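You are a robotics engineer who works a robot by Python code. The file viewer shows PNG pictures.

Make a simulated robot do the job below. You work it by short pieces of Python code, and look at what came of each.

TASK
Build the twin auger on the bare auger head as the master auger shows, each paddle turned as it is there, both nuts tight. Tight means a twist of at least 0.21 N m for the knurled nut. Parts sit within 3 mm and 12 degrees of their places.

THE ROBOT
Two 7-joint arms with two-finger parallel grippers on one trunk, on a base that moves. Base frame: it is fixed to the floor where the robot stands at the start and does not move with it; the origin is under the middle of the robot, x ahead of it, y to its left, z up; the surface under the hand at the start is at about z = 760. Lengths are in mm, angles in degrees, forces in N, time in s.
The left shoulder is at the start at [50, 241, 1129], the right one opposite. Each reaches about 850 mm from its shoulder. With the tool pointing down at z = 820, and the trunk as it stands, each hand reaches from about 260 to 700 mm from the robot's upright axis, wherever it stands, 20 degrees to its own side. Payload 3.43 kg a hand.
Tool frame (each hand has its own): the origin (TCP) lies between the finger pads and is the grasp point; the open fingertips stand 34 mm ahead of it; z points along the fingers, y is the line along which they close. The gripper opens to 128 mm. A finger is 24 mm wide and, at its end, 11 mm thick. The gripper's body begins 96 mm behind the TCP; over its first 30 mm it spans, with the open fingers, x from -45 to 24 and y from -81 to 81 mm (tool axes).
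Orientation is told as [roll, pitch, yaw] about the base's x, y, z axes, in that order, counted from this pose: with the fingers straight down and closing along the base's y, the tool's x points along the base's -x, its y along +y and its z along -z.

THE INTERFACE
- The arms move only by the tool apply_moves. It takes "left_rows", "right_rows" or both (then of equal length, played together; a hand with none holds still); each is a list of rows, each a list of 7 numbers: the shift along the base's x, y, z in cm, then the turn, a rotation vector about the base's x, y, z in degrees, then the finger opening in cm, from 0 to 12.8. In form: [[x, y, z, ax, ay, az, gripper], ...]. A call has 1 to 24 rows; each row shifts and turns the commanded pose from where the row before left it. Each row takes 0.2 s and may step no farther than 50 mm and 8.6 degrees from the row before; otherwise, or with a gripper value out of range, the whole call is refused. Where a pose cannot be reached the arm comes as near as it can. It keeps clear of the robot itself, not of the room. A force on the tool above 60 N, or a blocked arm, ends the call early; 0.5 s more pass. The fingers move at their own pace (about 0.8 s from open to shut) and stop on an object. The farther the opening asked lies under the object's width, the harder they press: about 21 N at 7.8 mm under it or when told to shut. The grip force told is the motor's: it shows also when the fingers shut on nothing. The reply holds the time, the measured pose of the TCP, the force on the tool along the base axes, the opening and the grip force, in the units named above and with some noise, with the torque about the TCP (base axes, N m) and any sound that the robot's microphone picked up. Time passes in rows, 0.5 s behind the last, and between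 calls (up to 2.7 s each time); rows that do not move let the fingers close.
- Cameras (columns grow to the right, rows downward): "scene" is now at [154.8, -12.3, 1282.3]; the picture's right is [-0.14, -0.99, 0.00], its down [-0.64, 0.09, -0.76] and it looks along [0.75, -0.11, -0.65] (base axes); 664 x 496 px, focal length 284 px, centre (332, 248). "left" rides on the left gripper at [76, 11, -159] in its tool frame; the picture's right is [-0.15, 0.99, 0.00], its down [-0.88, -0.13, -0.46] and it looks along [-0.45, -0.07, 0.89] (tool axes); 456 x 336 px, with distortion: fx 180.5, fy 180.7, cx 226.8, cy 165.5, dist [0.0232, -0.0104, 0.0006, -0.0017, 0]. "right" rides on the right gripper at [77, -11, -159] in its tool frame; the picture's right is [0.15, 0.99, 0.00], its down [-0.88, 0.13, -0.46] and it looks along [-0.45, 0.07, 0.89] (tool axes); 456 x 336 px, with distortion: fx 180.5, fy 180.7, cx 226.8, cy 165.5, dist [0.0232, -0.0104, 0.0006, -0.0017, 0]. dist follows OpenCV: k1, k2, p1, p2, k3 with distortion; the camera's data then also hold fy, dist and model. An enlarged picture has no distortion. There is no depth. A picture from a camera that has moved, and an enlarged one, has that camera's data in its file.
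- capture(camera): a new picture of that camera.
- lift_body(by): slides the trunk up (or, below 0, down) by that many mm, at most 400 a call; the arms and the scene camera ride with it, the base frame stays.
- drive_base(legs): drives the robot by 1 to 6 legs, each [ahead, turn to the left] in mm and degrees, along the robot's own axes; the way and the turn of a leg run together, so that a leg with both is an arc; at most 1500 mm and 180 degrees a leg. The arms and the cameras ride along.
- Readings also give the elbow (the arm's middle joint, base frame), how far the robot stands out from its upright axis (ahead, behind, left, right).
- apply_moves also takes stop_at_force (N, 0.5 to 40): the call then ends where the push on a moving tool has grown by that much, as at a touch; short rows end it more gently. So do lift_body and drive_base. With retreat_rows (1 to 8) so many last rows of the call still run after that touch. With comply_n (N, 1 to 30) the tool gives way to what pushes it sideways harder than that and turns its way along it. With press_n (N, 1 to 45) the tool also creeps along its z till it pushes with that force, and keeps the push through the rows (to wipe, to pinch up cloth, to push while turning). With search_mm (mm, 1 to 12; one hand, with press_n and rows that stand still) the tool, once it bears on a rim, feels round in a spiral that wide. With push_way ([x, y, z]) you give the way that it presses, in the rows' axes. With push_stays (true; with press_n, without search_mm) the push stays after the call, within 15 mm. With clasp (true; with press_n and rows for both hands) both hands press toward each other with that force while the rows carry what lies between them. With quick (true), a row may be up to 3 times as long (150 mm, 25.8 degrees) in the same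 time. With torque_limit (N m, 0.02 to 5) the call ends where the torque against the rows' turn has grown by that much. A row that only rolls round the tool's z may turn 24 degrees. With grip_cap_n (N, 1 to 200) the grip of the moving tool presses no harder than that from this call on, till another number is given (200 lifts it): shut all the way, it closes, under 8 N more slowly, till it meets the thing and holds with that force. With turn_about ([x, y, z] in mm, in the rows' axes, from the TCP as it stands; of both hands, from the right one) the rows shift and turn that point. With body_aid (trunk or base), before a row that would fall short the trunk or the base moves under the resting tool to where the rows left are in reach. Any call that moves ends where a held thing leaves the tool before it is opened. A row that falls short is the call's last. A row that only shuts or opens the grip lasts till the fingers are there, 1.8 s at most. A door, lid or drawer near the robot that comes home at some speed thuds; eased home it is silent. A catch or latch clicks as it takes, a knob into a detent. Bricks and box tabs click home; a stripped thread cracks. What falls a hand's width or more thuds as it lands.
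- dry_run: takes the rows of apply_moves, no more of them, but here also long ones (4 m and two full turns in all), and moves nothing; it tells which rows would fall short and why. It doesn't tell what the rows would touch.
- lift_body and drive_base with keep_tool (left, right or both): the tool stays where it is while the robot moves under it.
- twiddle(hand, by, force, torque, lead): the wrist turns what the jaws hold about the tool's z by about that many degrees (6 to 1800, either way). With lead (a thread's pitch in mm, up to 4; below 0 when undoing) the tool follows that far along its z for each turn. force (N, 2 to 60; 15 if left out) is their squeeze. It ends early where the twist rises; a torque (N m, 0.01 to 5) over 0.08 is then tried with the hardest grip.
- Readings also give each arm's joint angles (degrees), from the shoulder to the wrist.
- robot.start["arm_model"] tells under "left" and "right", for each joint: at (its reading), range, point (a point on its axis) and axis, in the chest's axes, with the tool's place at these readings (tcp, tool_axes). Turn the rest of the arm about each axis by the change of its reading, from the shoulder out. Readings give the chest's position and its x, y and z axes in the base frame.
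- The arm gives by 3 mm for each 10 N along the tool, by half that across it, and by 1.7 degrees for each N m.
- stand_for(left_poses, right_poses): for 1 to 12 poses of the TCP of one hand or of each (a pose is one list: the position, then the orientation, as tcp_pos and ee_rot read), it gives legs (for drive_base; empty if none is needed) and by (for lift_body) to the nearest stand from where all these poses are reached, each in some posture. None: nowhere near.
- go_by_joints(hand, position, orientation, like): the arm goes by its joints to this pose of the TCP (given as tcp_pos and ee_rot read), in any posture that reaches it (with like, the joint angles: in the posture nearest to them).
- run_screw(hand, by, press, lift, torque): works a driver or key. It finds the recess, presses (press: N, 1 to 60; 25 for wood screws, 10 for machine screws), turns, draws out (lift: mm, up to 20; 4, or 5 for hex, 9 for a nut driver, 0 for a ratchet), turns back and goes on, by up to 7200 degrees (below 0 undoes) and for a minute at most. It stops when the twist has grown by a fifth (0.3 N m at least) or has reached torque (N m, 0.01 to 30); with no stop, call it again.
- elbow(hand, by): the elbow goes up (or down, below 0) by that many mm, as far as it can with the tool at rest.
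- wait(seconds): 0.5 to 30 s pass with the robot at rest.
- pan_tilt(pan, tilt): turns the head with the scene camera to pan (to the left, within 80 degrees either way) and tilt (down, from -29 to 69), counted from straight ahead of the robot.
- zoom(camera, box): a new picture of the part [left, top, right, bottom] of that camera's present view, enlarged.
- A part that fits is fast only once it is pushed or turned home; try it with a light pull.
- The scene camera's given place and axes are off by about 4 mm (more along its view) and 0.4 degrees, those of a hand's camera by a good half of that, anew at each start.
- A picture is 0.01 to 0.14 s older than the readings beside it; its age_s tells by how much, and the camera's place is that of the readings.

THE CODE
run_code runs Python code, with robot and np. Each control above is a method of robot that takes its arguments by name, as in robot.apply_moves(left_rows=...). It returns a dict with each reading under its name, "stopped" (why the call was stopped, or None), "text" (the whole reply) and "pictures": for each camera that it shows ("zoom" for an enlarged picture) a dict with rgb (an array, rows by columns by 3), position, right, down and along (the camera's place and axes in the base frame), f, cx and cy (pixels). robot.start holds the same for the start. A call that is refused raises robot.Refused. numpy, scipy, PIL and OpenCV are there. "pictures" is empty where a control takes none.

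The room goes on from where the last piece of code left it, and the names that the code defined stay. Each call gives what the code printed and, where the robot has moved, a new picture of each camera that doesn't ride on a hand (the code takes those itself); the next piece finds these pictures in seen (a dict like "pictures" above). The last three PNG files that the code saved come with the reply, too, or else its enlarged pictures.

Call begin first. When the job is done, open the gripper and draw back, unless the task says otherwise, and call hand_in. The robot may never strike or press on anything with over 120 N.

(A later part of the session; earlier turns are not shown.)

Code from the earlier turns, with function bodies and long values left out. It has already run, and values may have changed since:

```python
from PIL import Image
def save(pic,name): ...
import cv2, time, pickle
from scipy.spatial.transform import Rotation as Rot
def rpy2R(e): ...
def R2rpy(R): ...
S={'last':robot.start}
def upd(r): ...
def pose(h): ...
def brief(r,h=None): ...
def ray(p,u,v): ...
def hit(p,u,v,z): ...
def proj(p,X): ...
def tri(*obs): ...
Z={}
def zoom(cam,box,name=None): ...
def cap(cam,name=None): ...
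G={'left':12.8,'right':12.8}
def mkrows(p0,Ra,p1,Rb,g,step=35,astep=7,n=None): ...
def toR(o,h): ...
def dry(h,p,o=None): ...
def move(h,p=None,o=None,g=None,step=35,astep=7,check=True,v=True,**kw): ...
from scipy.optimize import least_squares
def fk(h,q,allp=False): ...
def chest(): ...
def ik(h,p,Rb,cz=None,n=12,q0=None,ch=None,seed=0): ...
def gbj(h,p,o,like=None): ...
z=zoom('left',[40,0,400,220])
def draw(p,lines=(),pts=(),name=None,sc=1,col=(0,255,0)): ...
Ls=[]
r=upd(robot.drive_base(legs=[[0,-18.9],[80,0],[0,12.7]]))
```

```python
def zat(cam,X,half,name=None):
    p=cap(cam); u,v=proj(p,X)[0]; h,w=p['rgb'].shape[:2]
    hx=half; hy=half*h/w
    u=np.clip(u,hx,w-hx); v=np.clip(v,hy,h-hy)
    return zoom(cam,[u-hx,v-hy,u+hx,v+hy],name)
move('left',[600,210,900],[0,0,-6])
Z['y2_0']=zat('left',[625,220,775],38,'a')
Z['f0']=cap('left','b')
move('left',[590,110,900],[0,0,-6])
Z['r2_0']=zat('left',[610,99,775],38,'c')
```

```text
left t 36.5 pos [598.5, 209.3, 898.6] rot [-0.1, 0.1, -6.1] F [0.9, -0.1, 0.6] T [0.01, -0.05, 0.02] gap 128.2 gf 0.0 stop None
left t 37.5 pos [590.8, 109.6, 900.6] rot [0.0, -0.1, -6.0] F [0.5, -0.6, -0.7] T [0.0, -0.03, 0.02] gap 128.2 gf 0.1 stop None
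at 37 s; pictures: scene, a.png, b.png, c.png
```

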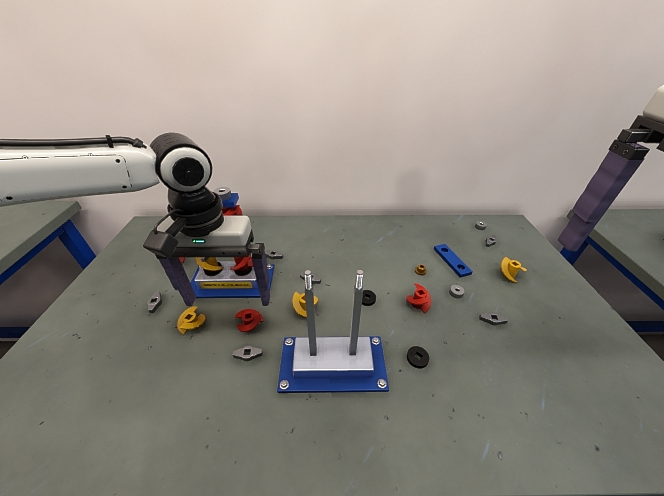

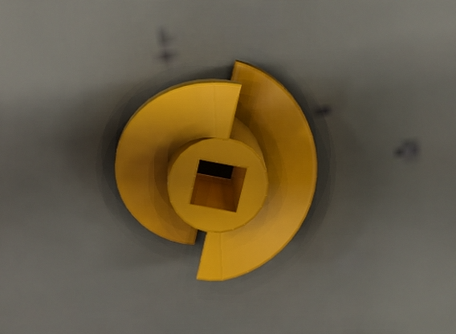

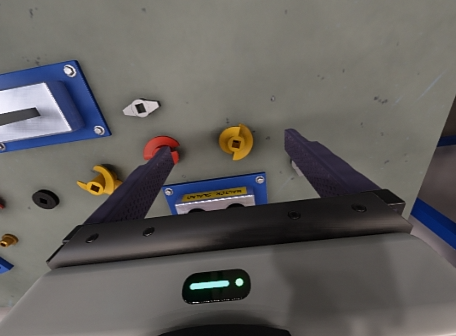

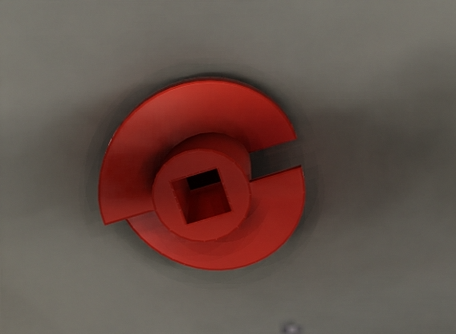

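```python
def Ryt(yaw,tilt=0): return rpy2R([0,-tilt,yaw])
CAL={'left':[],'right':[]}
def calshot(h):
    r=upd(robot.wait(seconds=0.5))
    z=zoom(h,[110,30,345,203]); CAL[h].append((z,pose(h)))
move('left',[520,190,900],Ryt(-6),v=False)
for h,c,yaws in [('left',(460,210),[(-6,0,900),(-50,0,830),(-96,0,900),(-96,25,840),(-50,30,880),(-6,30,830),(-6,0,830),(35,0,900),(70,0,840)]),('right',(420,-400),[(-6,0,900),(40,0,830),(84,0,900),(84,25,840),(40,30,880),(-6,30,830),(-6,0,830),(-45,0,900),(-80,0,840)])]:
    for yaw,t,z in yaws:
        try:
            move(h,[*c,z],Ryt(yaw,t),v=False); calshot(h); print(h,yaw,t,S['last'][h+'_joint angles'])
        except RuntimeError as e: print(h,yaw,t,str(e)[:200])
    move(h,[*c,920],Ryt(-6),v=False)
def mosaic(ims,cols=2,name='a'):
    ims=[i['rgb'] if isinstance(i,dict) else i for i in ims]
    H=max(i.shape[0] for i in ims);W=max(i.shape[1] for i in ims); rows=(len(ims)+cols-1)//cols
    M=np.zeros((rows*H,cols*W,3),np.uint8)
    for k,i in enumerate(ims): M[k//cols*H:k//cols*H+i.shape[0],k%cols*W:k%cols*W+i.shape[1]]=i
    Image.fromarray(M).save(name+'.png')
mosaic([CAL['left'][0][0],CAL['left'][3][0],CAL['right'][0][0],CAL['right'][3][0]])
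```

```text
left -6 0 [113.6, 65.6, -115.1, 126.3, 96.1, -81.8, 58.6]
left -50 0 [105.8, 64.4, -120.3, 125.6, 86.1, -73.2, 15.8]
left -96 0 [113.9, 66.4, -115.0, 127.1, 95.6, -81.8, -31.4]
left -96 25 [101.4, 79.9, -116.4, 119.1, 106.2, -61.5, -59.0]
left -50 30 [101.5, 94.5, -111.1, 138.5, 81.6, -54.3, 1.0]
left -6 30 left hand would fall short: row 4, 5, 6, 7 (row 4: joint 4 at its end (1 is at the shoulder); short by 7.0 mm and 6.0 degrees; the last pose is in reach with the trunk moved by 50.0 mm; with body_aid 
left -6 0 [101.8, 64.8, -116.0, 125.6, 85.1, -75.0, 60.4]
left 35 0 [108.0, 67.4, -109.0, 127.0, 94.2, -83.9, 99.3]
left 70 0 [99.1, 65.7, -111.9, 125.4, 85.4, -76.9, 135.3]
right -6 0 [119.3, 71.7, -122.9, 119.2, 95.3, -81.4, 44.7]
right 40 0 [107.6, 70.2, -122.9, 117.3, 87.8, -73.0, -0.5]
right 84 0 [114.2, 72.6, -116.7, 118.9, 94.5, -83.3, -45.5]
right 84 25 [102.2, 81.3, -117.7, 107.7, 111.3, -65.4, -72.5]
right 40 30 [102.7, 97.6, -110.9, 126.4, 94.3, -55.5, -20.3]
right -6 30 [93.0, 89.4, -117.4, 138.5, 43.3, -57.6, 63.5]
right -6 0 [97.2, 71.3, -112.6, 116.9, 85.1, -75.3, 45.5]
right -45 0 [101.2, 73.4, -102.9, 118.6, 91.9, -86.6, 83.5]
right -80 0 [92.6, 72.8, -103.7, 117.7, 85.6, -79.8, 119.1]
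at 79 s; pictures: scene, a.png
```

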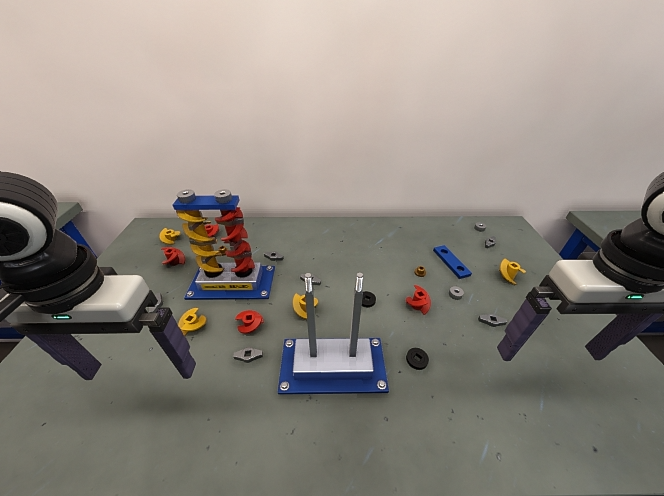

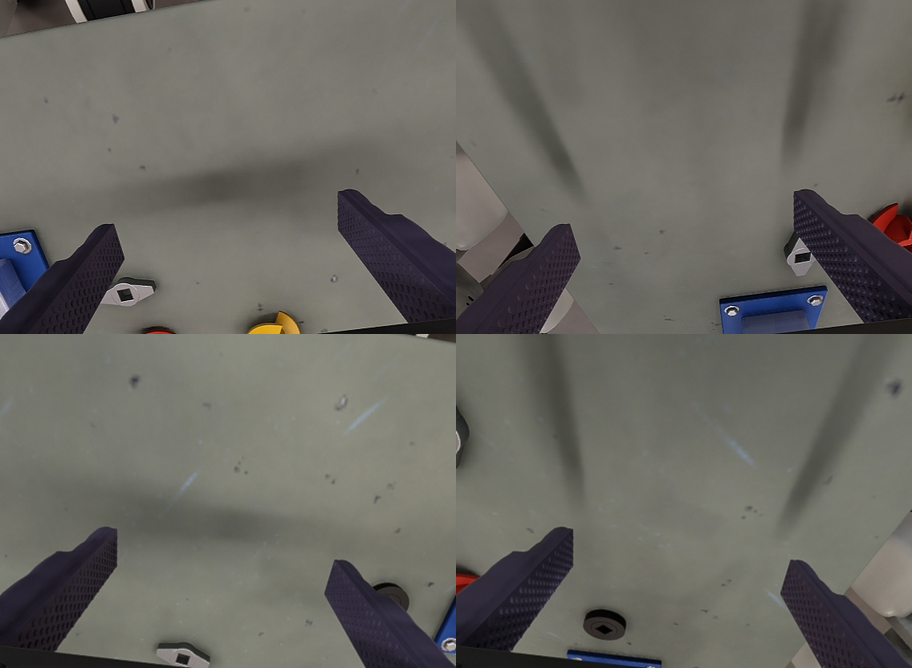

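```python
from scipy import ndimage as ndi
def blobs(z,zt=760):
    im=z['rgb'].astype(np.float32); g=im.mean(2)
    m=(g>70)&(np.abs(im[...,0]-im[...,1])<14)&(im[...,1]-im[...,2]>0)&(im[...,1]-im[...,2]<25)
    m=ndi.binary_erosion(ndi.binary_closing(m,iterations=2),iterations=7)
    d=ndi.gaussian_filter(g,4)-ndi.gaussian_filter(g,1.5)
    mx=(d==ndi.maximum_filter(d,9))&(d>3.0)&m
    out=[]
    for v,u in zip(*np.nonzero(mx)):
        w=np.clip(d[v-4:v+5,u-4:u+5]-0.3*d[v,u],0,None); yy,xx=np.mgrid[-4:5,-4:5]
        uu=u+(w*xx).sum()/w.sum()+.5; vv=v+(w*yy).sum()/w.sum()+.5
        X=hit(z,uu,vv,zt)
        if X[0]>345+0.108*X[1]-20: out.append((uu,vv,X))
    return out
def corr(p,dt,dr):
    q=dict(p); C=np.stack([p['right'],p['down'],p['along']],1)
    q['position']=p['position']+C@dt; C2=C@Rot.from_rotvec(dr,degrees=True).as_matrix()
    q['right'],q['down'],q['along']=C2.T
    return q
def cluster(Bs,tol=6):
    cl=[]
    for i,B in enumerate(Bs):
        for (u,v,X) in B:
            best=None
            for c in cl:
                dd=np.linalg.norm(np.mean([o[3] for o in c],0)-X)
                if dd<tol and all(o[0]!=i for o in c) and (best is None or dd<best[0]): best=(dd,c)
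            if best: best[1].append((i,u,v,X))
            else: cl.append([(i,u,v,X)])
    return [c for c in cl if len(c)>=3]
CC={}
for h in ['left','right']:
    ims=[z for z,_ in CAL[h]]; n=len(ims)
    x=np.zeros(7+6*n); x[6]=760
    for it in range(2):
        Bs=[blobs(corr(z,x[:3],x[3:6]),x[6]) for z in ims]; cl=cluster(Bs,7 if it==0 else 3.5)
        def f(x,show=False):
            cs=[corr(z,x[:3]+x[7+6*i:10+6*i],x[3:6]+x[10+6*i:13+6*i]) for i,z in enumerate(ims)]
            res=[]
            for c in cl:
                P=np.array([hit(cs[i],u,v,x[6])[:2] for i,u,v,_ in c]); res.append(((P-P.mean(0))/0.4).ravel())
            res=np.concatenate(res)
            if show: print('rms mm',np.median(np.abs(res))*0.4*1.48,len(cl),len(res))
            res=np.sign(res)*np.sqrt(2*(np.sqrt(1+res**2)-1))
            pr=x[7:].reshape(n,6)/np.array([.7,.7,.7,.1,.1,.1])
            return np.r_[res,x[:3]/2.5,x[3:6]/0.3,(x[6]-760)/10,pr.ravel()]
        f(x,True); o=least_squares(f,x); x=o.x; f(x,True)
    sd=np.sqrt(np.diag(np.linalg.inv(o.jac.T@o.jac)))
    print(h,x[:7],sd[:7]); print(x[7:].reshape(n,6).std(0)); CC[h]=(x[:3].copy(),x[3:6].copy())
```

```text
rms mm 0.8075050347776016 10 108
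rms mm 0.08780939422801111 10 108
rms mm 0.09612754921117414 9 104
rms mm 0.09933002338806289 9 104
left [ -1.     0.49  -0.69  -0.16  -0.01   0.28 761.25] [0.88 0.99 1.65 0.13 0.18 0.21 1.85]
[0.29 0.24 0.25 0.03 0.02 0.04]
rms mm 1.014405530651726 22 238
rms mm 0.17202835861819152 22 238
rms mm 0.1275922330795538 22 238
rms mm 0.1035976244531946 22 238
right [  0.21   1.13  -2.57   0.29   0.08   0.05 758.98] [0.65 0.8  1.51 0.08 0.15 0.17 1.47]
[0.33 0.32 0.37 0.03 0.04 0.03]
at 79 s; pictures: none, as the robot has not moved
```

```python
CC['scene']=(np.zeros(3),np.zeros(3))
def cap(cam,name=None):
    p=corr(robot.capture(camera=cam)['pictures'][cam],*CC[cam])
    if name: save(p,name+'.png')
    return p
def zoom(cam,box,name=None):
    z=corr(robot.zoom(camera=cam,box=[float(b) for b in box])['pictures']['zoom'],*CC[cam])
    if name: save(z,name+'.png')
    return z
move('right',[420,-330,1070],Ryt(-6),v=False)
HV=[]
for yaw in [-6,40,84]:
    move('right',[505,-75,1065],Ryt(yaw)); print(S['last']['right_joint angles'])
    upd(robot.wait(seconds=0.5))
    HV.append(zat('right',[504.7,-73.3,1004],50))
HV.append(zat('right',[504.7,-73.3,800],50))
mosaic(HV)
```

```text
right t 82.8 pos [504.3, -75.3, 1065.0] rot [-0.2, 0.0, -6.1] F [-1.2, 0.3, -0.8] T [-0.02, -0.02, -0.02] gap 127.8 gf 0.1 stop None
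[111.8, 11.2, -86.6, 83.5, 110.5, -99.9, 74.6]
right t 85.1 pos [505.6, -75.0, 1066.1] rot [0.3, -0.1, 40.3] F [0.8, 0.6, -0.5] T [0.01, -0.03, 0.0] gap 127.8 gf 0.0 stop None
[108.1, 11.2, -81.9, 83.6, 106.9, -102.9, 29.3]
right t 87.4 pos [504.9, -75.8, 1066.2] rot [-0.1, 0.1, 83.9] F [-0.1, -0.2, -0.3] T [0.0, 0.0, 0.01] gap 127.8 gf 0.1 stop None
[108.8, 11.1, -82.7, 83.7, 107.4, -102.6, -14.3]
at 88 s; pictures: scene, a.png
```

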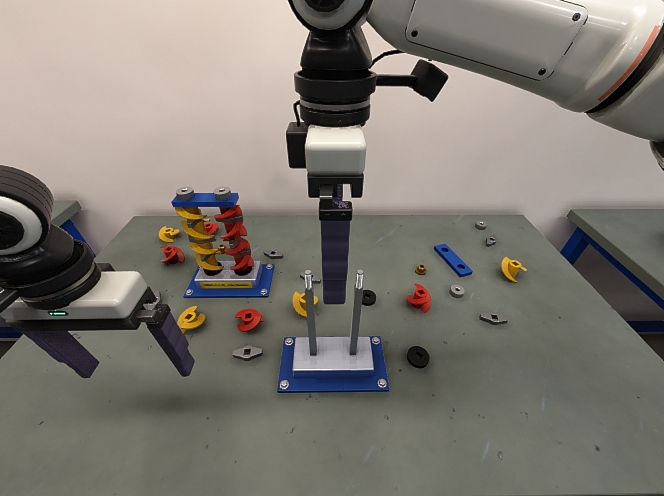

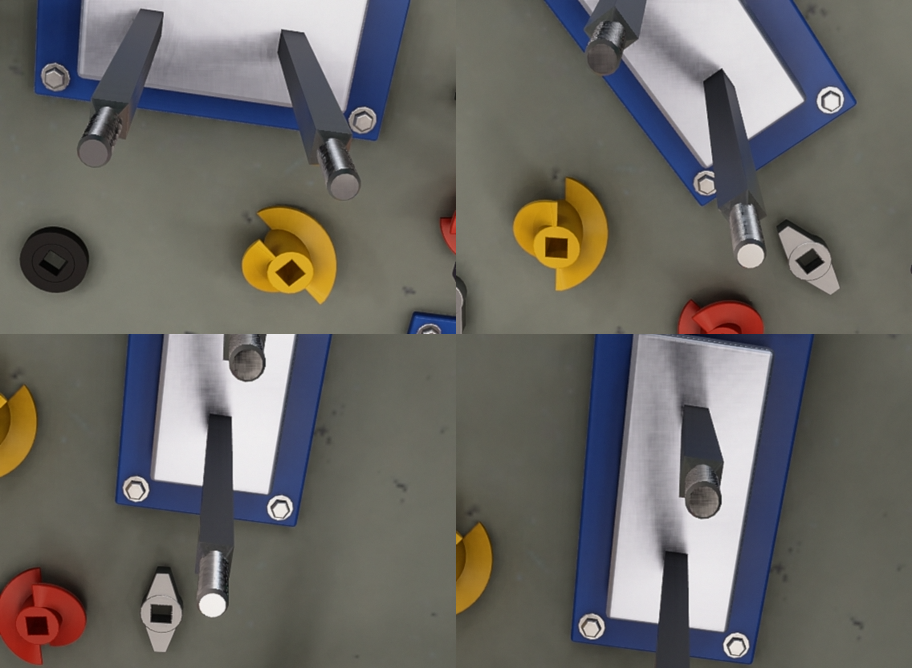

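```python
V=HV
tR=tri((V[0],94.5,153),(V[1],147,58),(V[2],247,29),(V[3],247,165)); tL=tri((V[0],344,185),(V[1],294,253.5),(V[2],212.5,270))
print(tR,tL,np.linalg.norm(tR[0]-tL[0]),np.degrees(np.arctan2(*(tL[0]-tR[0])[[1,0]]))-90)
print('Y3',tri((V[0],290.5,273),(V[1],100,247.5)))
print('P2',tri((V[1],353,262),(V[2],161.5,280)))
print('R2',tri((V[2],37,291.5),(corr(Z['r2_0'],*CC['left']),202.5,196)))
print('boltBL',tri((V[0],362,121),(V[1],249,184),(V[2],135,155)))
for v,a in [(0,(141,10)),(0,(163,12)),(0,(281,30)),(0,(304,32)),(2,(209,80)),(2,(232,82)),(3,(227,72)),(3,(252,74))]: print(hit(V[v],*a,798))
move('right',[440,-330,1070],Ryt(20),v=False)
upd(robot.wait(seconds=0.5))
Z['sh']=zoom('scene',[265,255,405,400],'a')
Z['sh2']=zoom('scene',[280,255,390,335],'b')
Z['sm']=zoom('scene',[160,180,300,305],'c')
```

```text
(array([ 501.21, -111.32, 1004.19]), [0.9, 0.8, 0.4, 0.6]) (array([ 508.11,  -40.  , 1004.76]), [0.5, 0.5, 0.5]) 71.65421696756206 -5.519984025591128
Y3 (array([638.27, -30.03, 801.16]), [0.2, 0.2])
P2 (array([540.16,  85.84, 774.09]), [0.6, 0.6])
R2 (array([614.56,  90.15, 784.91]), [0.5, 0.5])
boltBL (array([556.14,   6.75, 768.71]), [0.2, 0.3, 0.5])
[ 495.73 -116.08  798.  ]
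[ 496.25 -105.04  798.  ]
[502.64 -45.14 798.  ]
[503.15 -33.4  798.  ]
[513.6 -46.5 798. ]
[501.53 -45.9  798.  ]
[ 506.81 -117.27  798.  ]
[ 494.7  -116.83  798.  ]
at 91 s; pictures: scene, a.png, b.png, c.png
```

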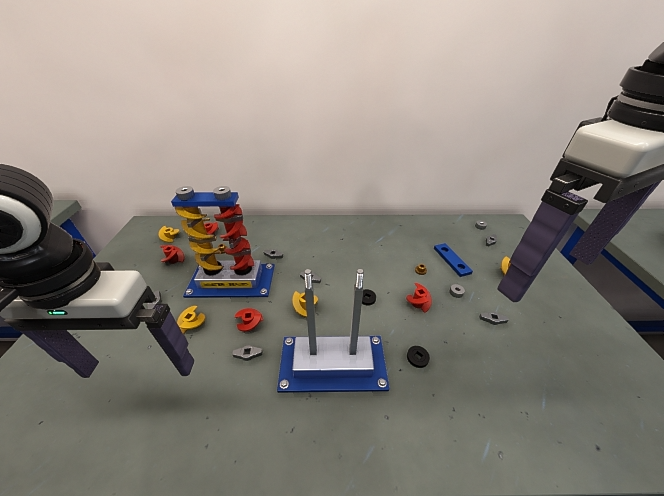

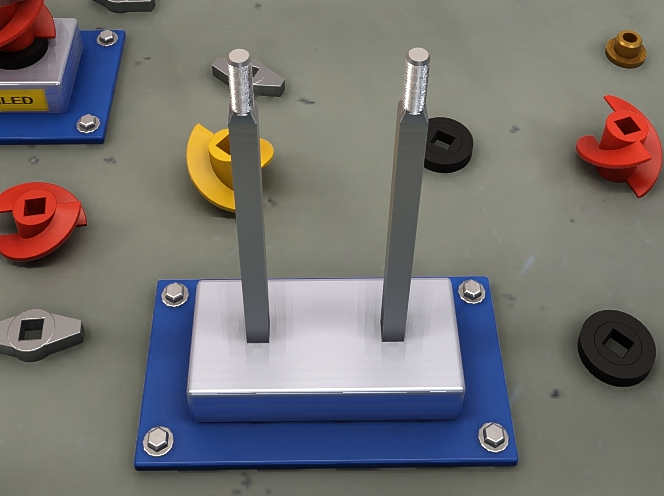

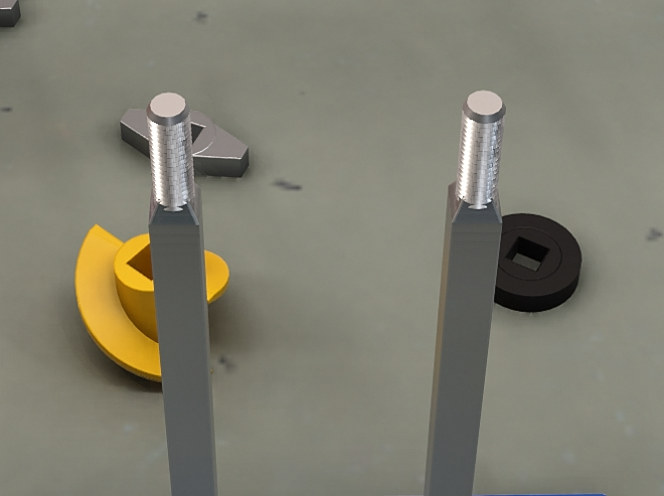

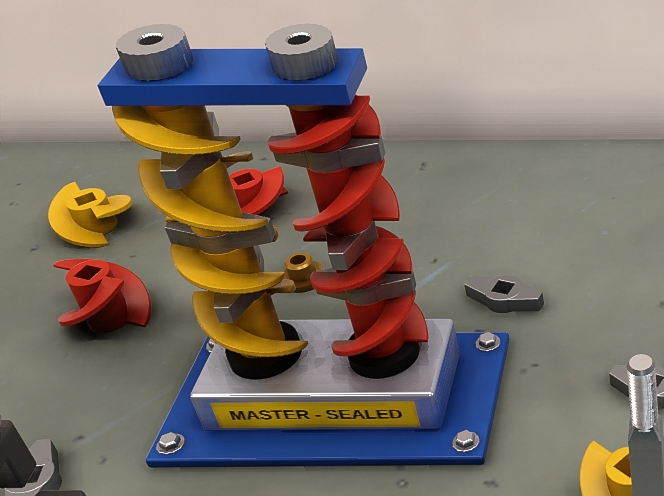

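```python
SL=np.array([508.3,-39.7]); SR=np.array([501.1,-111.2]); HY=-5.8; ZT=1004.5
TL=np.r_[SL,ZT]; TR=np.r_[SR,ZT]
obs=[(Z['sh'],TL,(239,55)),(Z['sh'],TR,(419,53)),(Z['sh'],[540.5,85.6,772],(31,329)),(Z['sh'],[614.6,90.2,786],(35,206)),(Z['sh2'],TL,(168,104)),(Z['sh2'],TR,(484,102)),
 (Z['hi_head'],TL,(241.5,37)),(Z['hi_head'],TR,(414,33)),(Z['hi_head'],[638.3,-30,800.5],(214,173)),(Z['hi_head'],[540.5,85.6,772],(21,358)),(Z['hi_head'],[614.6,90.2,786],(17.5,240)),(Z['lo_h1'],TL,(141,121)),(Z['lo_h1'],TR,(552,134))]
def f(x):
    res=[]
    for p,X,uv in obs:
        q=corr(p,x[:3],x[3:]); res.append((proj(q,X)[0]-uv)/q['f']*np.linalg.norm(np.array(X)-q['position'])/0.7)
    return np.r_[np.concatenate(res),x[:3]/5,x[3:]/0.5]
print(f(np.zeros(6))[:-6]*.7); o=least_squares(f,np.zeros(6)); print(o.x,o.fun[:-6]*.7); CC['scene']=(o.x[:3],o.x[3:])
cs=lambda k: corr(Z[k],*CC['scene'])
mL=tri((cs('hi_master'),189,47),(cs('lo_m1'),219,54),(cs('sm'),150,39)); mR=tri((cs('hi_master'),320,45),(cs('lo_m1'),452,58),(cs('sm'),298,39)); print(mL,mR)
ML=mL[0][:2];MR=mR[0][:2]
def circ(c,r,z,n=48,a0=0,a1=360):
    t=np.radians(np.linspace(a0,a1,n)); return np.stack([c[0]+r*np.cos(t),c[1]+r*np.sin(t),np.full(n,z)],1)
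def sq(c,a,z,yaw,b=None):
    b=a if b is None else b
    Rz=Rot.from_euler('z',yaw,degrees=True).as_matrix()
    return (np.array([[1,1,0],[-1,1,0],[-1,-1,0],[1,-1,0],[1,1,0]])*[a/2,b/2,0])@Rz.T+[c[0],c[1],z]
def zfront(p,c,r,u,v):
    o,d=ray(p,u,v); D=np.linalg.norm(np.array(c)-o[:2])-r
    return o[2]+d[2]*D/np.linalg.norm(d[:2])
m1=cs('lo_m1');m2=cs('lo_m2')
print('R',[round(zfront(m1,MR,r,u,v),1) for r,u,v in [(16,452,62),(16,452,112),(16,452,173),(14,450,264),(14,450,305)]],[round(zfront(m2,MR,r,u,v),1) for r,u,v in [(14,450,178),(14,450,215),(14,450,343),(20,450,357),(20,450,383)]])
print('L',[round(zfront(m1,ML,r,u,v),1) for r,u,v in [(16,219,57),(16,219,107),(16,220,168),(14,222,431),(14,222,467)]],[round(zfront(m2,ML,r,u,v),1) for r,u,v in [(14,226,41),(14,226,77),(14,235,320),(20,235,332),(20,235,358)]])
```

```text
[ 0.83  2.82  0.56  3.29  5.63 -0.58  4.46  0.57  0.82  2.72  0.93  2.83  1.52  2.89  1.61  2.67  3.27  1.28  6.39 -2.57  5.18 -0.26  2.14  3.98  2.89  4.8 ]
[-3.21  7.17  0.4   0.6   0.66  0.08] [-0.5  -0.17 -0.66  0.13  1.06 -0.18 -0.47  0.81 -0.51 -0.28 -0.29 -0.33 -0.5   0.42 -0.48  0.17 -1.4   1.39  1.57 -2.23 -0.1   0.13  0.93  0.06  0.94  0.26]
(array([ 749.39,  184.7 , 1013.09]), [0.5, 0.5, 0.3]) (array([ 741.74,  113.59, 1013.19]), [0.5, 0.4, 0.3])
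R [np.float64(1013.1), np.float64(999.2), np.float64(982.1), np.float64(955.8), np.float64(943.8)] [np.float64(864.2), np.float64(852.6), np.float64(811.4), np.float64(809.4), np.float64(800.9)]
L [np.float64(1013.2), np.float64(998.9), np.float64(981.3), np.float64(901.6), np.float64(890.3)] [np.float64(901.6), np.float64(890.3), np.float64(811.3), np.float64(809.6), np.float64(801.0)]
at 91 s; pictures: none, as the robot has not moved
```

```python
from scipy.optimize import minimize
def m_circ(r,n=60,dz=0,a0=0,a1=360):
    t=np.radians(np.linspace(a0,a1,n,endpoint=False)); N=np.stack([np.cos(t),np.sin(t),0*t],1); return N*r+[0,0,dz],N
def m_poly(V,n=10,dz=0,closed=True):
    V=np.array(V,float);P=[];N=[]
    for i in range(len(V)-(0 if closed else 1)):
        a,b=V[i],V[(i+1)%len(V)]; d=(b-a)/np.linalg.norm(b-a)
        for s in np.linspace(.1,.9,n): P.append([*(a+s*(b-a)),dz]); N.append([d[1],-d[0],0])
    return np.array(P),np.array(N)
def m_sq(a,n=12,dz=0): return m_poly(np.array([[1,1],[-1,1],[-1,-1],[1,-1]])*a/2,n,dz)
def cat(*ms): return np.vstack([m[0] for m in ms]),np.vstack([m[1] for m in ms])
def Rz(a): return Rot.from_euler('z',a,degrees=True).as_matrix()
def grad(p,s):
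    im=np.sqrt(p['rgb'].astype(np.float32)+4)
    return [ndi.gaussian_filter(im,(s,s,0),order=o) for o in [(0,1,0),(1,0,0)]]
def escore(p,g,P,N):
    uv=proj(p,P); T=np.cross(N,[0,0,1.]); t=proj(p,P+0.1*T)-uv; t/=np.linalg.norm(t,axis=1)[:,None]+1e-9
    m=(uv-0.5).astype(np.float32)[None]
    gx=cv2.remap(g[0],m[...,0],m[...,1],cv2.INTER_LINEAR)[0]; gy=cv2.remap(g[1],m[...,0],m[...,1],cv2.INTER_LINEAR)[0]
    d=np.linalg.norm(gx*t[:,1:2]-gy*t[:,0:1],axis=1); e=np.linalg.norm(gx*t[:,0:1]+gy*t[:,1:2],axis=1)
    return np.sqrt(np.clip(d-0.7*e,0,None)+1e-4).mean()
def fit(ps,M,c,z,yaws=range(0,90,6),rad=6,fz=False,st=1.0):
    if isinstance(ps,dict): ps=[ps]
    sc=[p['f']/np.linalg.norm(p['position']-np.r_[c[:2],z]) for p in ps]
    def S_(x,gs):
        R=Rz(x[2]); zz=x[3] if fz and len(x)>3 else z
        return np.mean([escore(p,g,M[0]@R.T+[x[0],x[1],zz],M[1]@R.T) for p,g in zip(ps,gs)])
    g1=[grad(p,max(1,0.5*s)) for p,s in zip(ps,sc)]; g2=[grad(p,1.0) for p in ps]
    cand=sorted([(-S_([c[0]+dx,c[1]+dy,a],g1),c[0]+dx,c[1]+dy,a) for dx in np.arange(-rad,rad+.1,st) for dy in np.arange(-rad,rad+.1,st) for a in yaws])[:4]
    best=None
    for cd in cand:
        x=np.array(list(cd[1:])+([z] if fz else []),float)
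        for g,s in [(g1,.5),(g2,.2)]:
            sim=np.vstack([x,x+np.diag([s,s,4*s,s][:len(x)])])
            o=minimize(lambda x:-S_(x,g),x,method='Nelder-Mead',options=dict(initial_simplex=sim,xatol=.02,fatol=1e-5)); x=o.x
        if best is None or o.fun<best[0]: best=(o.fun,x)
    x=best[1]; return np.array([x[0],x[1],x[3] if fz else z]),x[2],round(-best[0],3)
def show(p,M,X,yaw,sc=1,im=None):
    im=p['rgb'].copy() if im is None else im
    if sc!=1: im=cv2.resize(im,None,fx=sc,fy=sc,interpolation=cv2.INTER_CUBIC)
    for u,v in proj(p,M[0]@Rz(yaw).T+X)*sc:
        if 0<=u<im.shape[1] and 0<=v<im.shape[0]: im[int(v),int(u)]=(0,255,0)
    return im
MOD={'spacer':cat(m_sq(12.8),m_circ(20)),'flight':cat(m_sq(12.8),m_circ(14,48))}
k2=hit(cs('sh'),616,343,770); k1=hit(cs('sh2'),527,254,770); print(k2,k1)
move('right',[k2[0]-5,k2[1]-20,900],Ryt(84))
move('right',[k2[0],k2[1],860],Ryt(84))
upd(robot.wait(seconds=0.5)); z=zat('right',k2,38)
t0=time.time(); F=fit(z,MOD['spacer'],k2,770); print(F,time.time()-t0)
Image.fromarray(show(z,MOD['spacer'],F[0],F[1],2)).save('a.png')
```

```text
[ 495.83 -240.14  770.  ] [ 652.89 -174.6   770.  ]
right t 93.3 pos [489.5, -260.5, 898.3] rot [-0.2, 0.2, 84.3] F [0.2, 0.0, 0.1] T [0.0, 0.0, 0.01] gap 127.8 gf 0.0 stop None
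right t 94.1 pos [496.3, -241.7, 860.7] rot [0.0, 0.0, 83.8] F [0.5, -1.1, -1.0] T [0.05, 0.0, 0.02] gap 127.8 gf 0.0 stop None
(array([ 495.39, -242.03,  770.  ]), np.float64(40.73200829580391), np.float64(0.673)) 0.40267443656921387
at 95 s; pictures: scene, a.png
```

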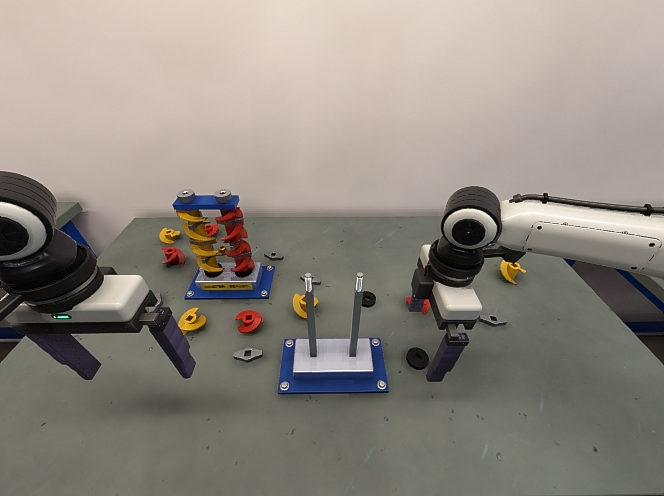

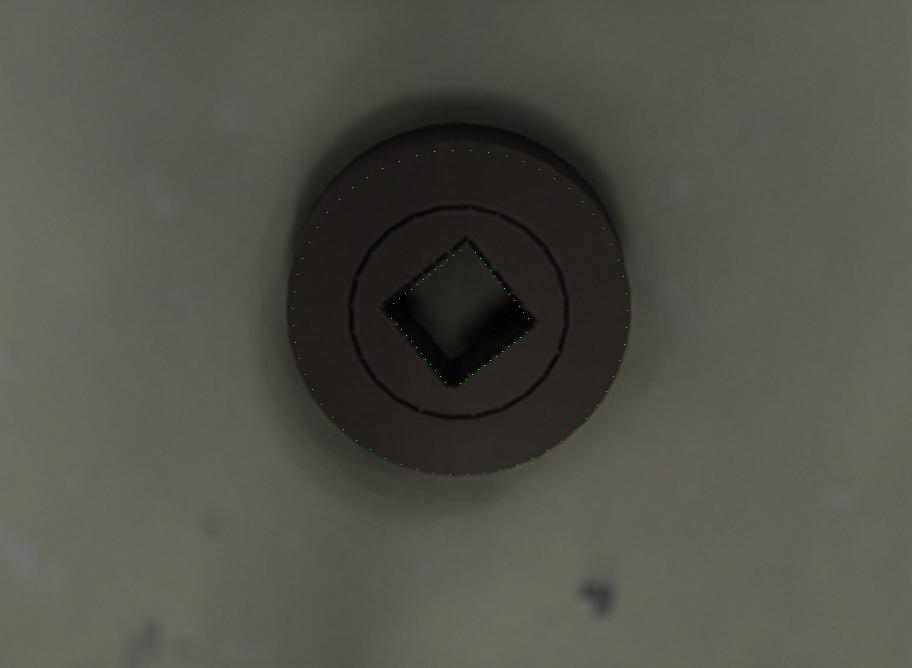

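```python
def uvec(a): return np.array([np.cos(np.radians(a)),np.sin(np.radians(a)),0])
def gpose(c,zlow,yaw,t,e=None):
    s,k=np.sin(np.radians(t)),np.cos(np.radians(t))
    if e is None: e=12 if t==0 else 3
    p=np.array([c[0],c[1],zlow+34*k+12*abs(s)])-(34*s-12*k+e)*uvec(yaw)
    return p,Ryt(yaw,t)
def grip(h,g,capn=None,n=3):
    G[h]=g; kw={} if capn is None else {'grip_cap_n':capn}
    r=upd(robot.apply_moves(**{h+'_rows':[[0,0,0,0,0,0,g]]*n},**kw)); brief(r,h); return r
z0=z; K2=F
p,R=gpose(K2[0],800,40.7,30)
move('right',p,R,g=6.0); print(S['last']['right_joint angles'])
upd(robot.wait(seconds=0.5)); z1=zat('right',K2[0],38)
MOD['spacer']=cat(m_sq(13.2),m_circ(20.2),m_circ(12.6,30))
F=fit([z0,z1],MOD['spacer'],K2[0],770,yaws=[38,41,44],rad=3,fz=True); print(F)
mosaic([show(z0,MOD['spacer'],F[0],F[1]),show(z1,MOD['spacer'],F[0],F[1])])
for pp,RR in [gpose(SR,1020,84,30),gpose(SR,803,84,30)]: print(ik('right',pp,RR,q0=S['last']['right_joint angles'],n=1))
```

```text
right t 96.6 pos [488.8, -248.4, 835.9] rot [0.3, -30.2, 40.5] F [-0.8, 0.5, -0.4] T [-0.01, -0.01, 0.0] gap 60.0 gf 0.1 stop None
[72.2, 64.9, -90.2, 124.6, 65.5, -51.7, 18.0]
(array([ 495.17, -242.31,  770.1 ]), np.float64(40.29399093832858), np.float64(0.73))
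[(36.3, array([ 97.,  39., -76., 104., 112., -79., -23.]), array([ 328., -478., 1172.]))]
[(38.7, array([ 65.,  40., -76., 105.,  86., -66., -30.]), array([ 307., -478., 1036.]))]
at 97 s; pictures: scene, a.png
```

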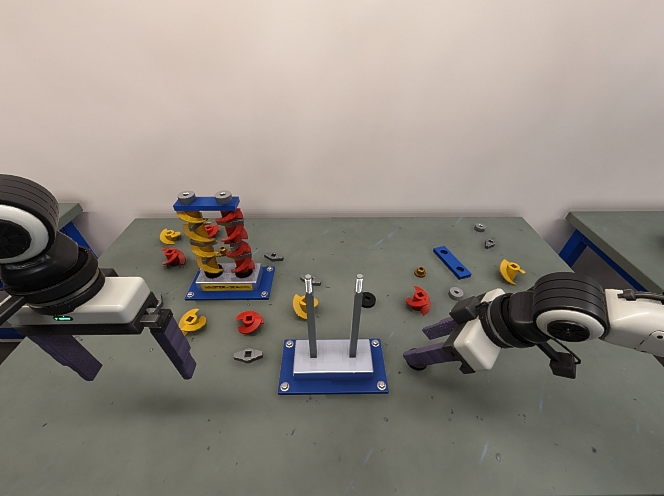

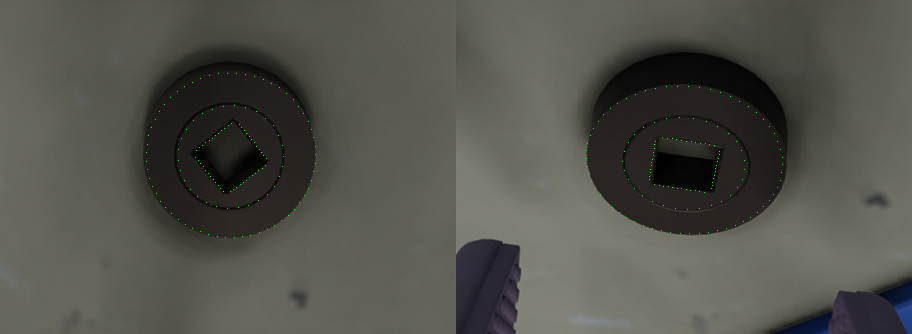

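```python
K2=F
p,R=gpose(K2[0],768,40.3,30); move('right',p,R,step=15)
p,R=gpose(K2[0],757,40.3,30); r=move('right',p,R,step=1.5,stop_at_force=2.5)
print(r['text'][:400])
print('zlow',pose('right')[0][2]-35.4)
zat('right',K2[0],55,'a');
```

```text
right t 98.1 pos [488.0, -249.1, 803.2] rot [-0.2, -29.9, 40.4] F [-0.4, -0.7, 0.5] T [-0.02, 0.0, 0.03] gap 60.0 gf 0.1 stop None
right t 100.2 pos [487.2, -248.8, 796.1] rot [-0.2, -29.9, 40.3] F [0.6, 0.0, 1.1] T [0.01, 0.0, 0.0] gap 60.0 gf 0.0 stop stopped in row 8 (right hand): the force on the tool changed by as much as was asked; the commanded pose now lies on the row's line, as far along as the tool got
t: 100.2
left_tcp_pos: [460.5, 211.4, 919.0]
left_ee_rot: [-0.2, -0.1, -5.6]
left_contact_force: [-0.4, 0.4, 0.4]
left_wrist_torque: [0.02, 0.03, -0.04]
left_finger_gap: 128.2
left_gripper_force: 0.0
left_joint angles: [105.4, 67.8, -102.4, 126.6, 95.9, -87.9, 58.5]
left_elbow: [311.1, 472.2, 1162.2]
right_tcp_pos: [487.2, -248.8, 796.1]
right_ee_rot: [-0.2, -29.9, 40.3]
right_contact_force: [0.6,
zlow 760.7
at 100 s; pictures: scene, a.png
```

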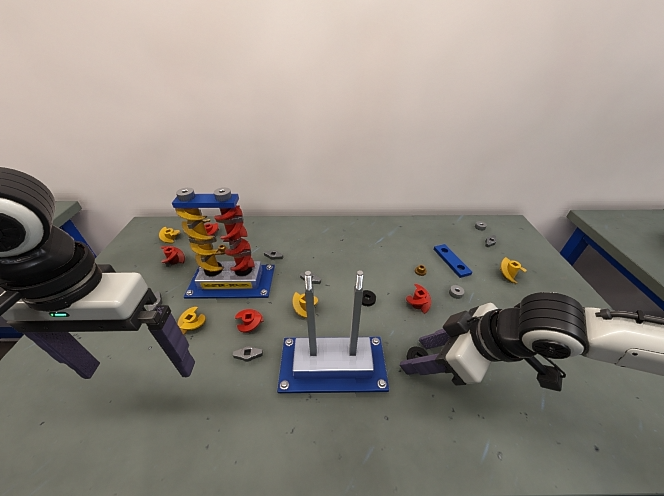

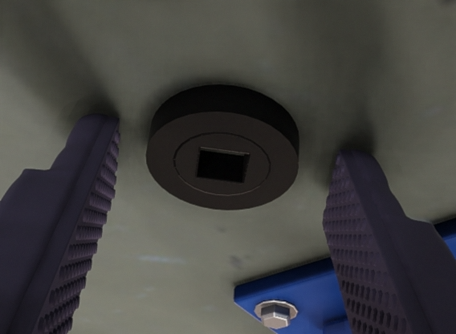

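```python
def rel(h,d,rv=(0,0,0),n=1,g=None,v=True,**kw):
    if g is not None: G[h]=g
    row=[*map(float,np.array(d)/10/n),*map(float,np.array(rv)/n),G[h]]
    r=upd(robot.apply_moves(**{h+'_rows':[row]*n},**kw))
    if v: brief(r,h)
    return r
rel('right',[0,0,0.8])
grip('right',0,12,n=6)
pg,Rg=pose('right')
rel('right',[0,0,40],n=6)
upd(robot.wait(seconds=0.5))
p1,R1=pose('right'); Xp=p1+R1@Rg.T@(K2[0]-pg)
z=zat('right',Xp,38); F=fit(z,MOD['spacer'],Xp,Xp[2],yaws=[38,41,44],rad=3); print(Xp,F)
mosaic([show(z,MOD['spacer'],F[0],F[1]),zat('scene',Xp,55)])
```

```text
right t 100.7 pos [487.5, -247.6, 795.9] rot [-0.3, -29.9, 40.3] F [-0.7, -0.4, 1.0] T [0.01, 0.01, 0.01] gap 60.0 gf 0.1 stop None
right t 103.3 pos [487.6, -247.7, 796.0] rot [-0.3, -29.9, 40.3] F [-0.1, -0.2, -0.3] T [0.02, -0.01, -0.02] gap 41.2 gf 12.8 stop None
right t 104.8 pos [487.2, -247.2, 836.7] rot [-0.3, -29.8, 40.3] F [-0.4, 0.5, -0.3] T [-0.02, -0.03, -0.02] gap 41.2 gf 12.5 stop None
[ 494.97 -241.81  810.7 ] (array([ 493.17, -243.14,  810.7 ]), np.float64(40.96052512262856), np.float64(0.952))
at 105 s; pictures: scene, a.png
```

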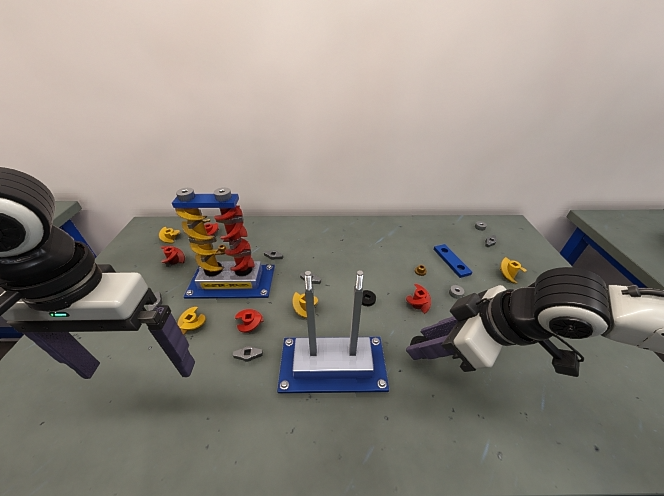

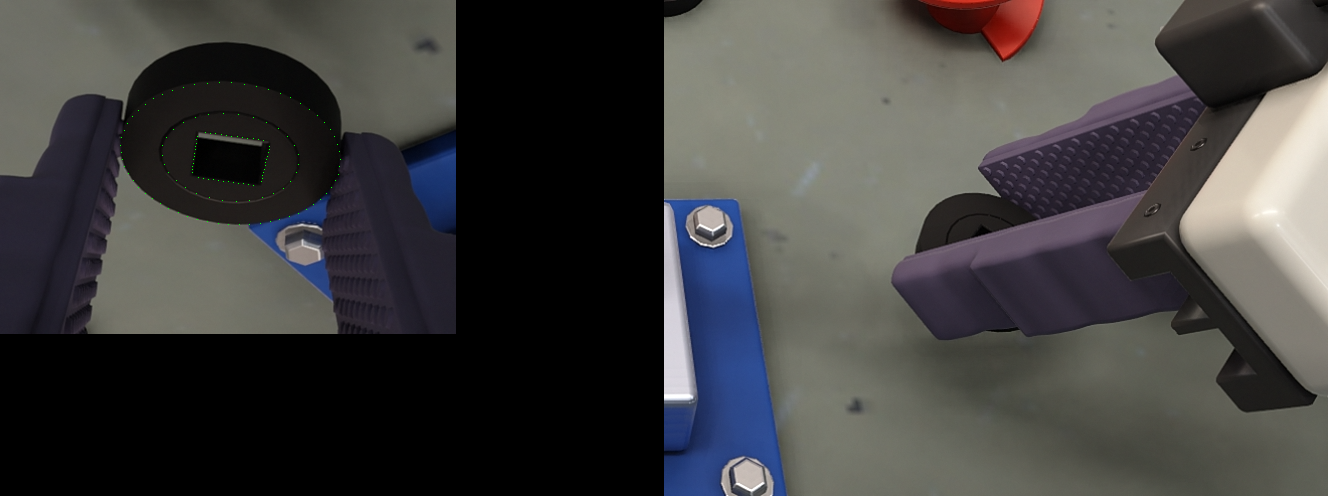

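```python
HOLD={}
def sethold(h,X,yaw,Rp=None):
    p,R=pose(h); Rp=Rz(yaw) if Rp is None else Rp
    HOLD[h]=(R.T@(X-p),R.T@Rp)
def held(h):
    p,R=pose(h); return p+R@HOLD[h][0],R@HOLD[h][1]
def for_part(h,X,yaw):
    R=Rz(yaw)@HOLD[h][1].T; return np.array(X)-R@HOLD[h][0],R
sethold('right',(F[0]+Xp)/2,F[1]); print(HOLD['right'][0])
rel('right',[0,-30,215],n=8)
p,R=for_part('right',[*SR,ZT+10+25],HY+90); move('right',p,R)
p,R=for_part('right',[*SR,ZT+10+8],HY+90); move('right',p,R,step=8)
upd(robot.wait(seconds=0.5)); X,Rp=held('right'); print(X,Rot.from_matrix(Rp).as_euler('xyz',degrees=True))
def over(p,h,rs,c,sc=1):
    X,Rp=held(h); Ls=[]
    for r_,dz in rs: Ls.append((circ([0,0],r_,dz)@Rp.T+X,(0,255,0)))
    Ls.append((sq([0,0],13.2,0,0)@Rp.T+X,(0,255,0)))
    Ls+=[(circ(c,4,ZT),(255,0,255)),(sq(c,12,971,HY),(255,0,255))]
    return draw(p,Ls,sc=sc)
za=zat('right',X-[0,0,12],38); zb=zat('scene',X-[0,0,12],55)
Image.fromarray(over(za,'right',[(20.4,0),(20.4,-10)],SR,2)).save('a.png'); Image.fromarray(over(zb,'right',[(20.4,0),(20.4,-10)],SR)).save('b.png')
```

```text
[ 5.85 -0.57 26.51]
right t 107.4 pos [487.7, -278.2, 1052.3] rot [-0.3, -29.9, 40.3] F [0.6, -0.2, 0.3] T [-0.01, -0.05, -0.06] gap 41.2 gf 12.8 stop None
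right t 109.2 pos [498.8, -118.1, 1065.0] rot [-0.5, -29.6, 83.9] F [0.3, -0.2, 0.1] T [-0.02, 0.02, 0.01] gap 41.2 gf 12.5 stop None
right t 110.2 pos [499.5, -119.9, 1048.9] rot [0.3, -30.1, 83.1] F [-0.2, 0.4, 0.6] T [0.0, 0.01, -0.02] gap 41.2 gf 12.2 stop None
[ 501.02 -111.98 1023.13] [ 0.52 -0.21 84.06]
at 111 s; pictures: scene, a.png, b.png
```

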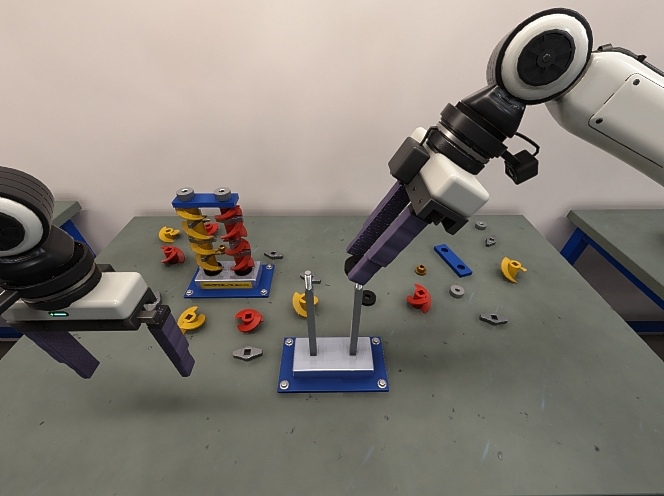

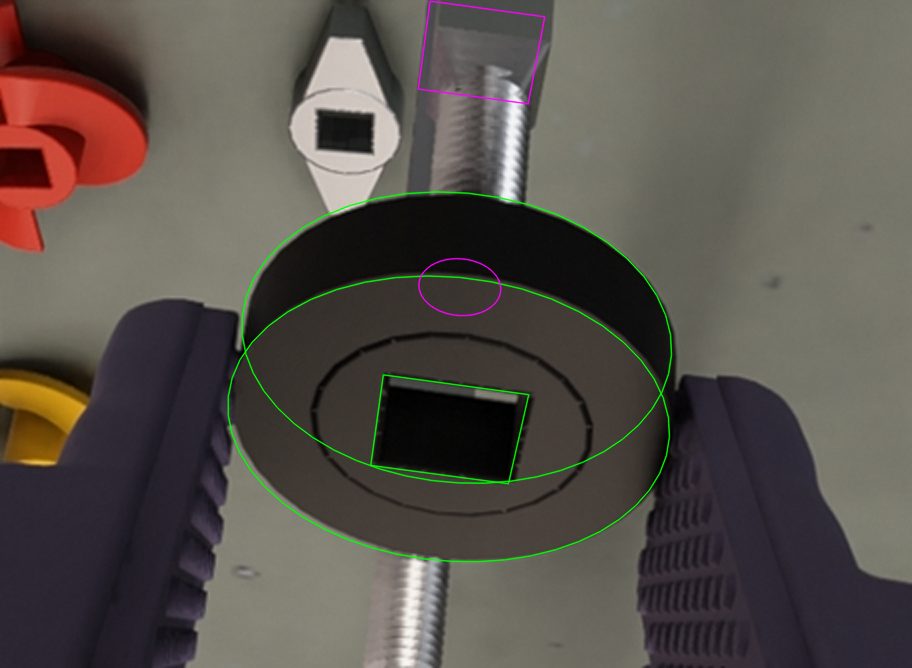

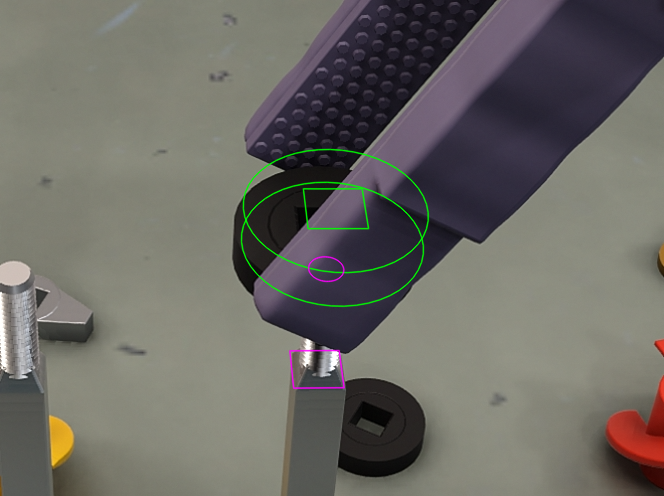

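```python
def lookpose(h,X,yaw,tilt,dist,ang=18):
    R=Ryt(yaw,tilt); c=np.array([76,11 if h=='left' else -11,-159.]); d=np.array([-np.sin(np.radians(ang)),0,np.cos(np.radians(ang))])
    return np.array(X)-R@(c+dist*d),R
for yaw in [-96,-70,-50]:
    p,R=lookpose('left',[*SR,ZT+5],yaw,65,360); print(p,dry('left',p,R)); print(ik('left',p,R,n=4))
```

```text
[ 509.09   70.05 1055.06] every row is in reach
[(35.3, array([ 83.,  70., -77., 109., -35.,  59., 115.]), array([ 306.,  478., 1120.]))]
[ 428.83   55.21 1055.06] left hand would fall short: row 7, 8, 9, 10, 11, 13 (row 7: joint 4 at its end (1 is at the shoulder); short by 14.0 mm and 6.0 degrees; the last pose is in reach with the trunk moved by -100.0 mm; with body_aid the robot looks for a place from which the rows are in reach)
[]
[ 376.27   20.46 1055.06] left hand would fall short: row 4, 5, 6, 7, 8, 9, 10, 11, 12 (row 4: joint 4 at its end (1 is at the shoulder); short by 11.0 mm and 3.0 degrees; the last pose is in reach with the trunk moved by -200.0 mm; with body_aid the robot looks for a place from which the rows are in reach)
[]
at 111 s; pictures: scene
```

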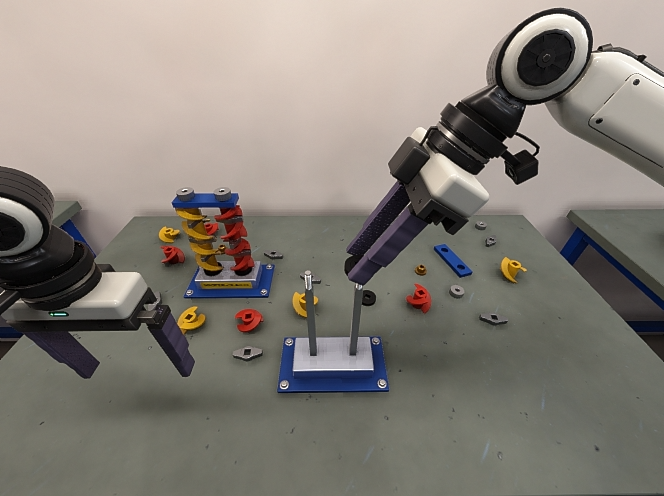

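```python
move('left',[470,200,1020],Ryt(-40,15),v=False)
p,R=lookpose('left',[*SR,ZT+8],-80,65,340); move('left',p,R); print(S['last']['left_joint angles'])
upd(robot.wait(seconds=0.5)); X,Rp=held('right'); print(X)
zc=zat('left',X-[0,0,15],38)
Image.fromarray(over(zc,'right',[(20.4,0),(20.4,-10)],SR,2)).save('a.png')
```

```text
left t 115.0 pos [460.8, 45.7, 1054.4] rot [0.8, -65.2, -80.9] F [-0.2, -0.2, 0.2] T [0.01, -0.01, -0.03] gap 128.2 gf 0.0 stop None
[91.8, 80.7, -87.6, 133.3, 128.5, -34.5, -40.1]
[ 501.22 -112.18 1022.93]
at 115 s; pictures: scene, a.png
```

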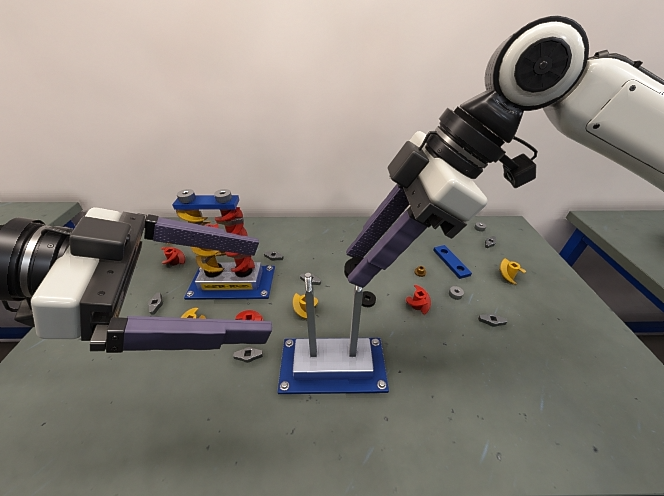

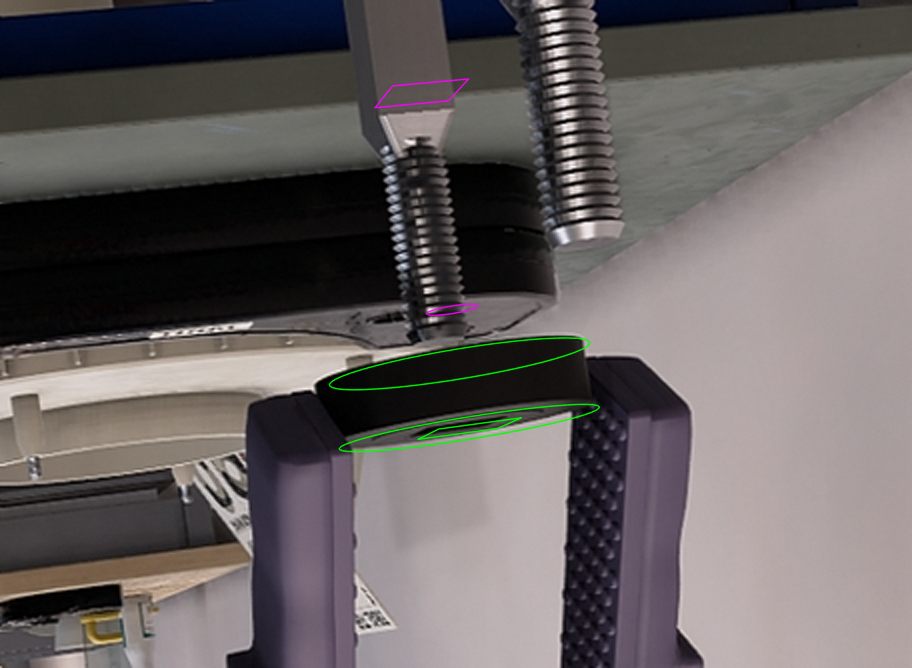

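```python
Z['ins0']=(za,zb,zc,held('right'))
rel('right',[-0.3,-1.2,0])
for i in range(4):
    r=rel('right',[0,0,-12],n=6,stop_at_force=3)
    print(held('right')[0])
    if r['stopped']: break
upd(robot.wait(seconds=0.5)); X,Rp=held('right')
za=zat('right',X,38); zb=zat('scene',X,55); zc=zat('left',X,38)
mosaic([over(za,'right',[(20.4,0),(20.4,-10)],SR),over(zc,'right',[(20.4,0),(20.4,-10)],SR)]); Image.fromarray(over(zb,'right',[(20.4,0),(20.4,-10)],SR)).save('b.png')
```

```text
right t 115.8 pos [500.9, -121.3, 1048.8] rot [0.2, -30.1, 83.1] F [0.2, -0.4, -0.2] T [-0.03, -0.03, -0.02] gap 41.2 gf 12.0 stop None
right t 117.5 pos [500.5, -121.1, 1035.5] rot [0.2, -30.1, 83.1] F [-0.1, 0.3, -0.4] T [-0.03, 0.01, 0.02] gap 41.2 gf 12.4 stop None
[ 501.97 -112.98 1009.63]
right t 119.0 pos [500.5, -120.8, 1024.1] rot [0.3, -30.1, 83.1] F [-0.4, 0.1, -0.6] T [-0.02, -0.02, 0.01] gap 41.2 gf 12.2 stop None
[ 501.92 -112.68  998.23]
right t 120.6 pos [499.9, -121.2, 1011.0] rot [0.3, -30.1, 83.1] F [-0.2, 0.7, 0.9] T [0.01, -0.02, 0.02] gap 41.2 gf 12.4 stop None
[ 501.32 -113.08  985.13]
right t 122.3 pos [499.4, -121.3, 1004.6] rot [0.3, -30.1, 83.1] F [-0.3, 0.0, -0.8] T [0.02, 0.02, 0.01] gap 41.2 gf 12.0 stop stopped in row 6 (right hand): the force on the tool changed by as much as was asked; the commanded pose now lies on the row's line, as far along as the tool got
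[ 500.82 -113.18  978.73]
at 123 s; pictures: scene, a.png, b.png
```

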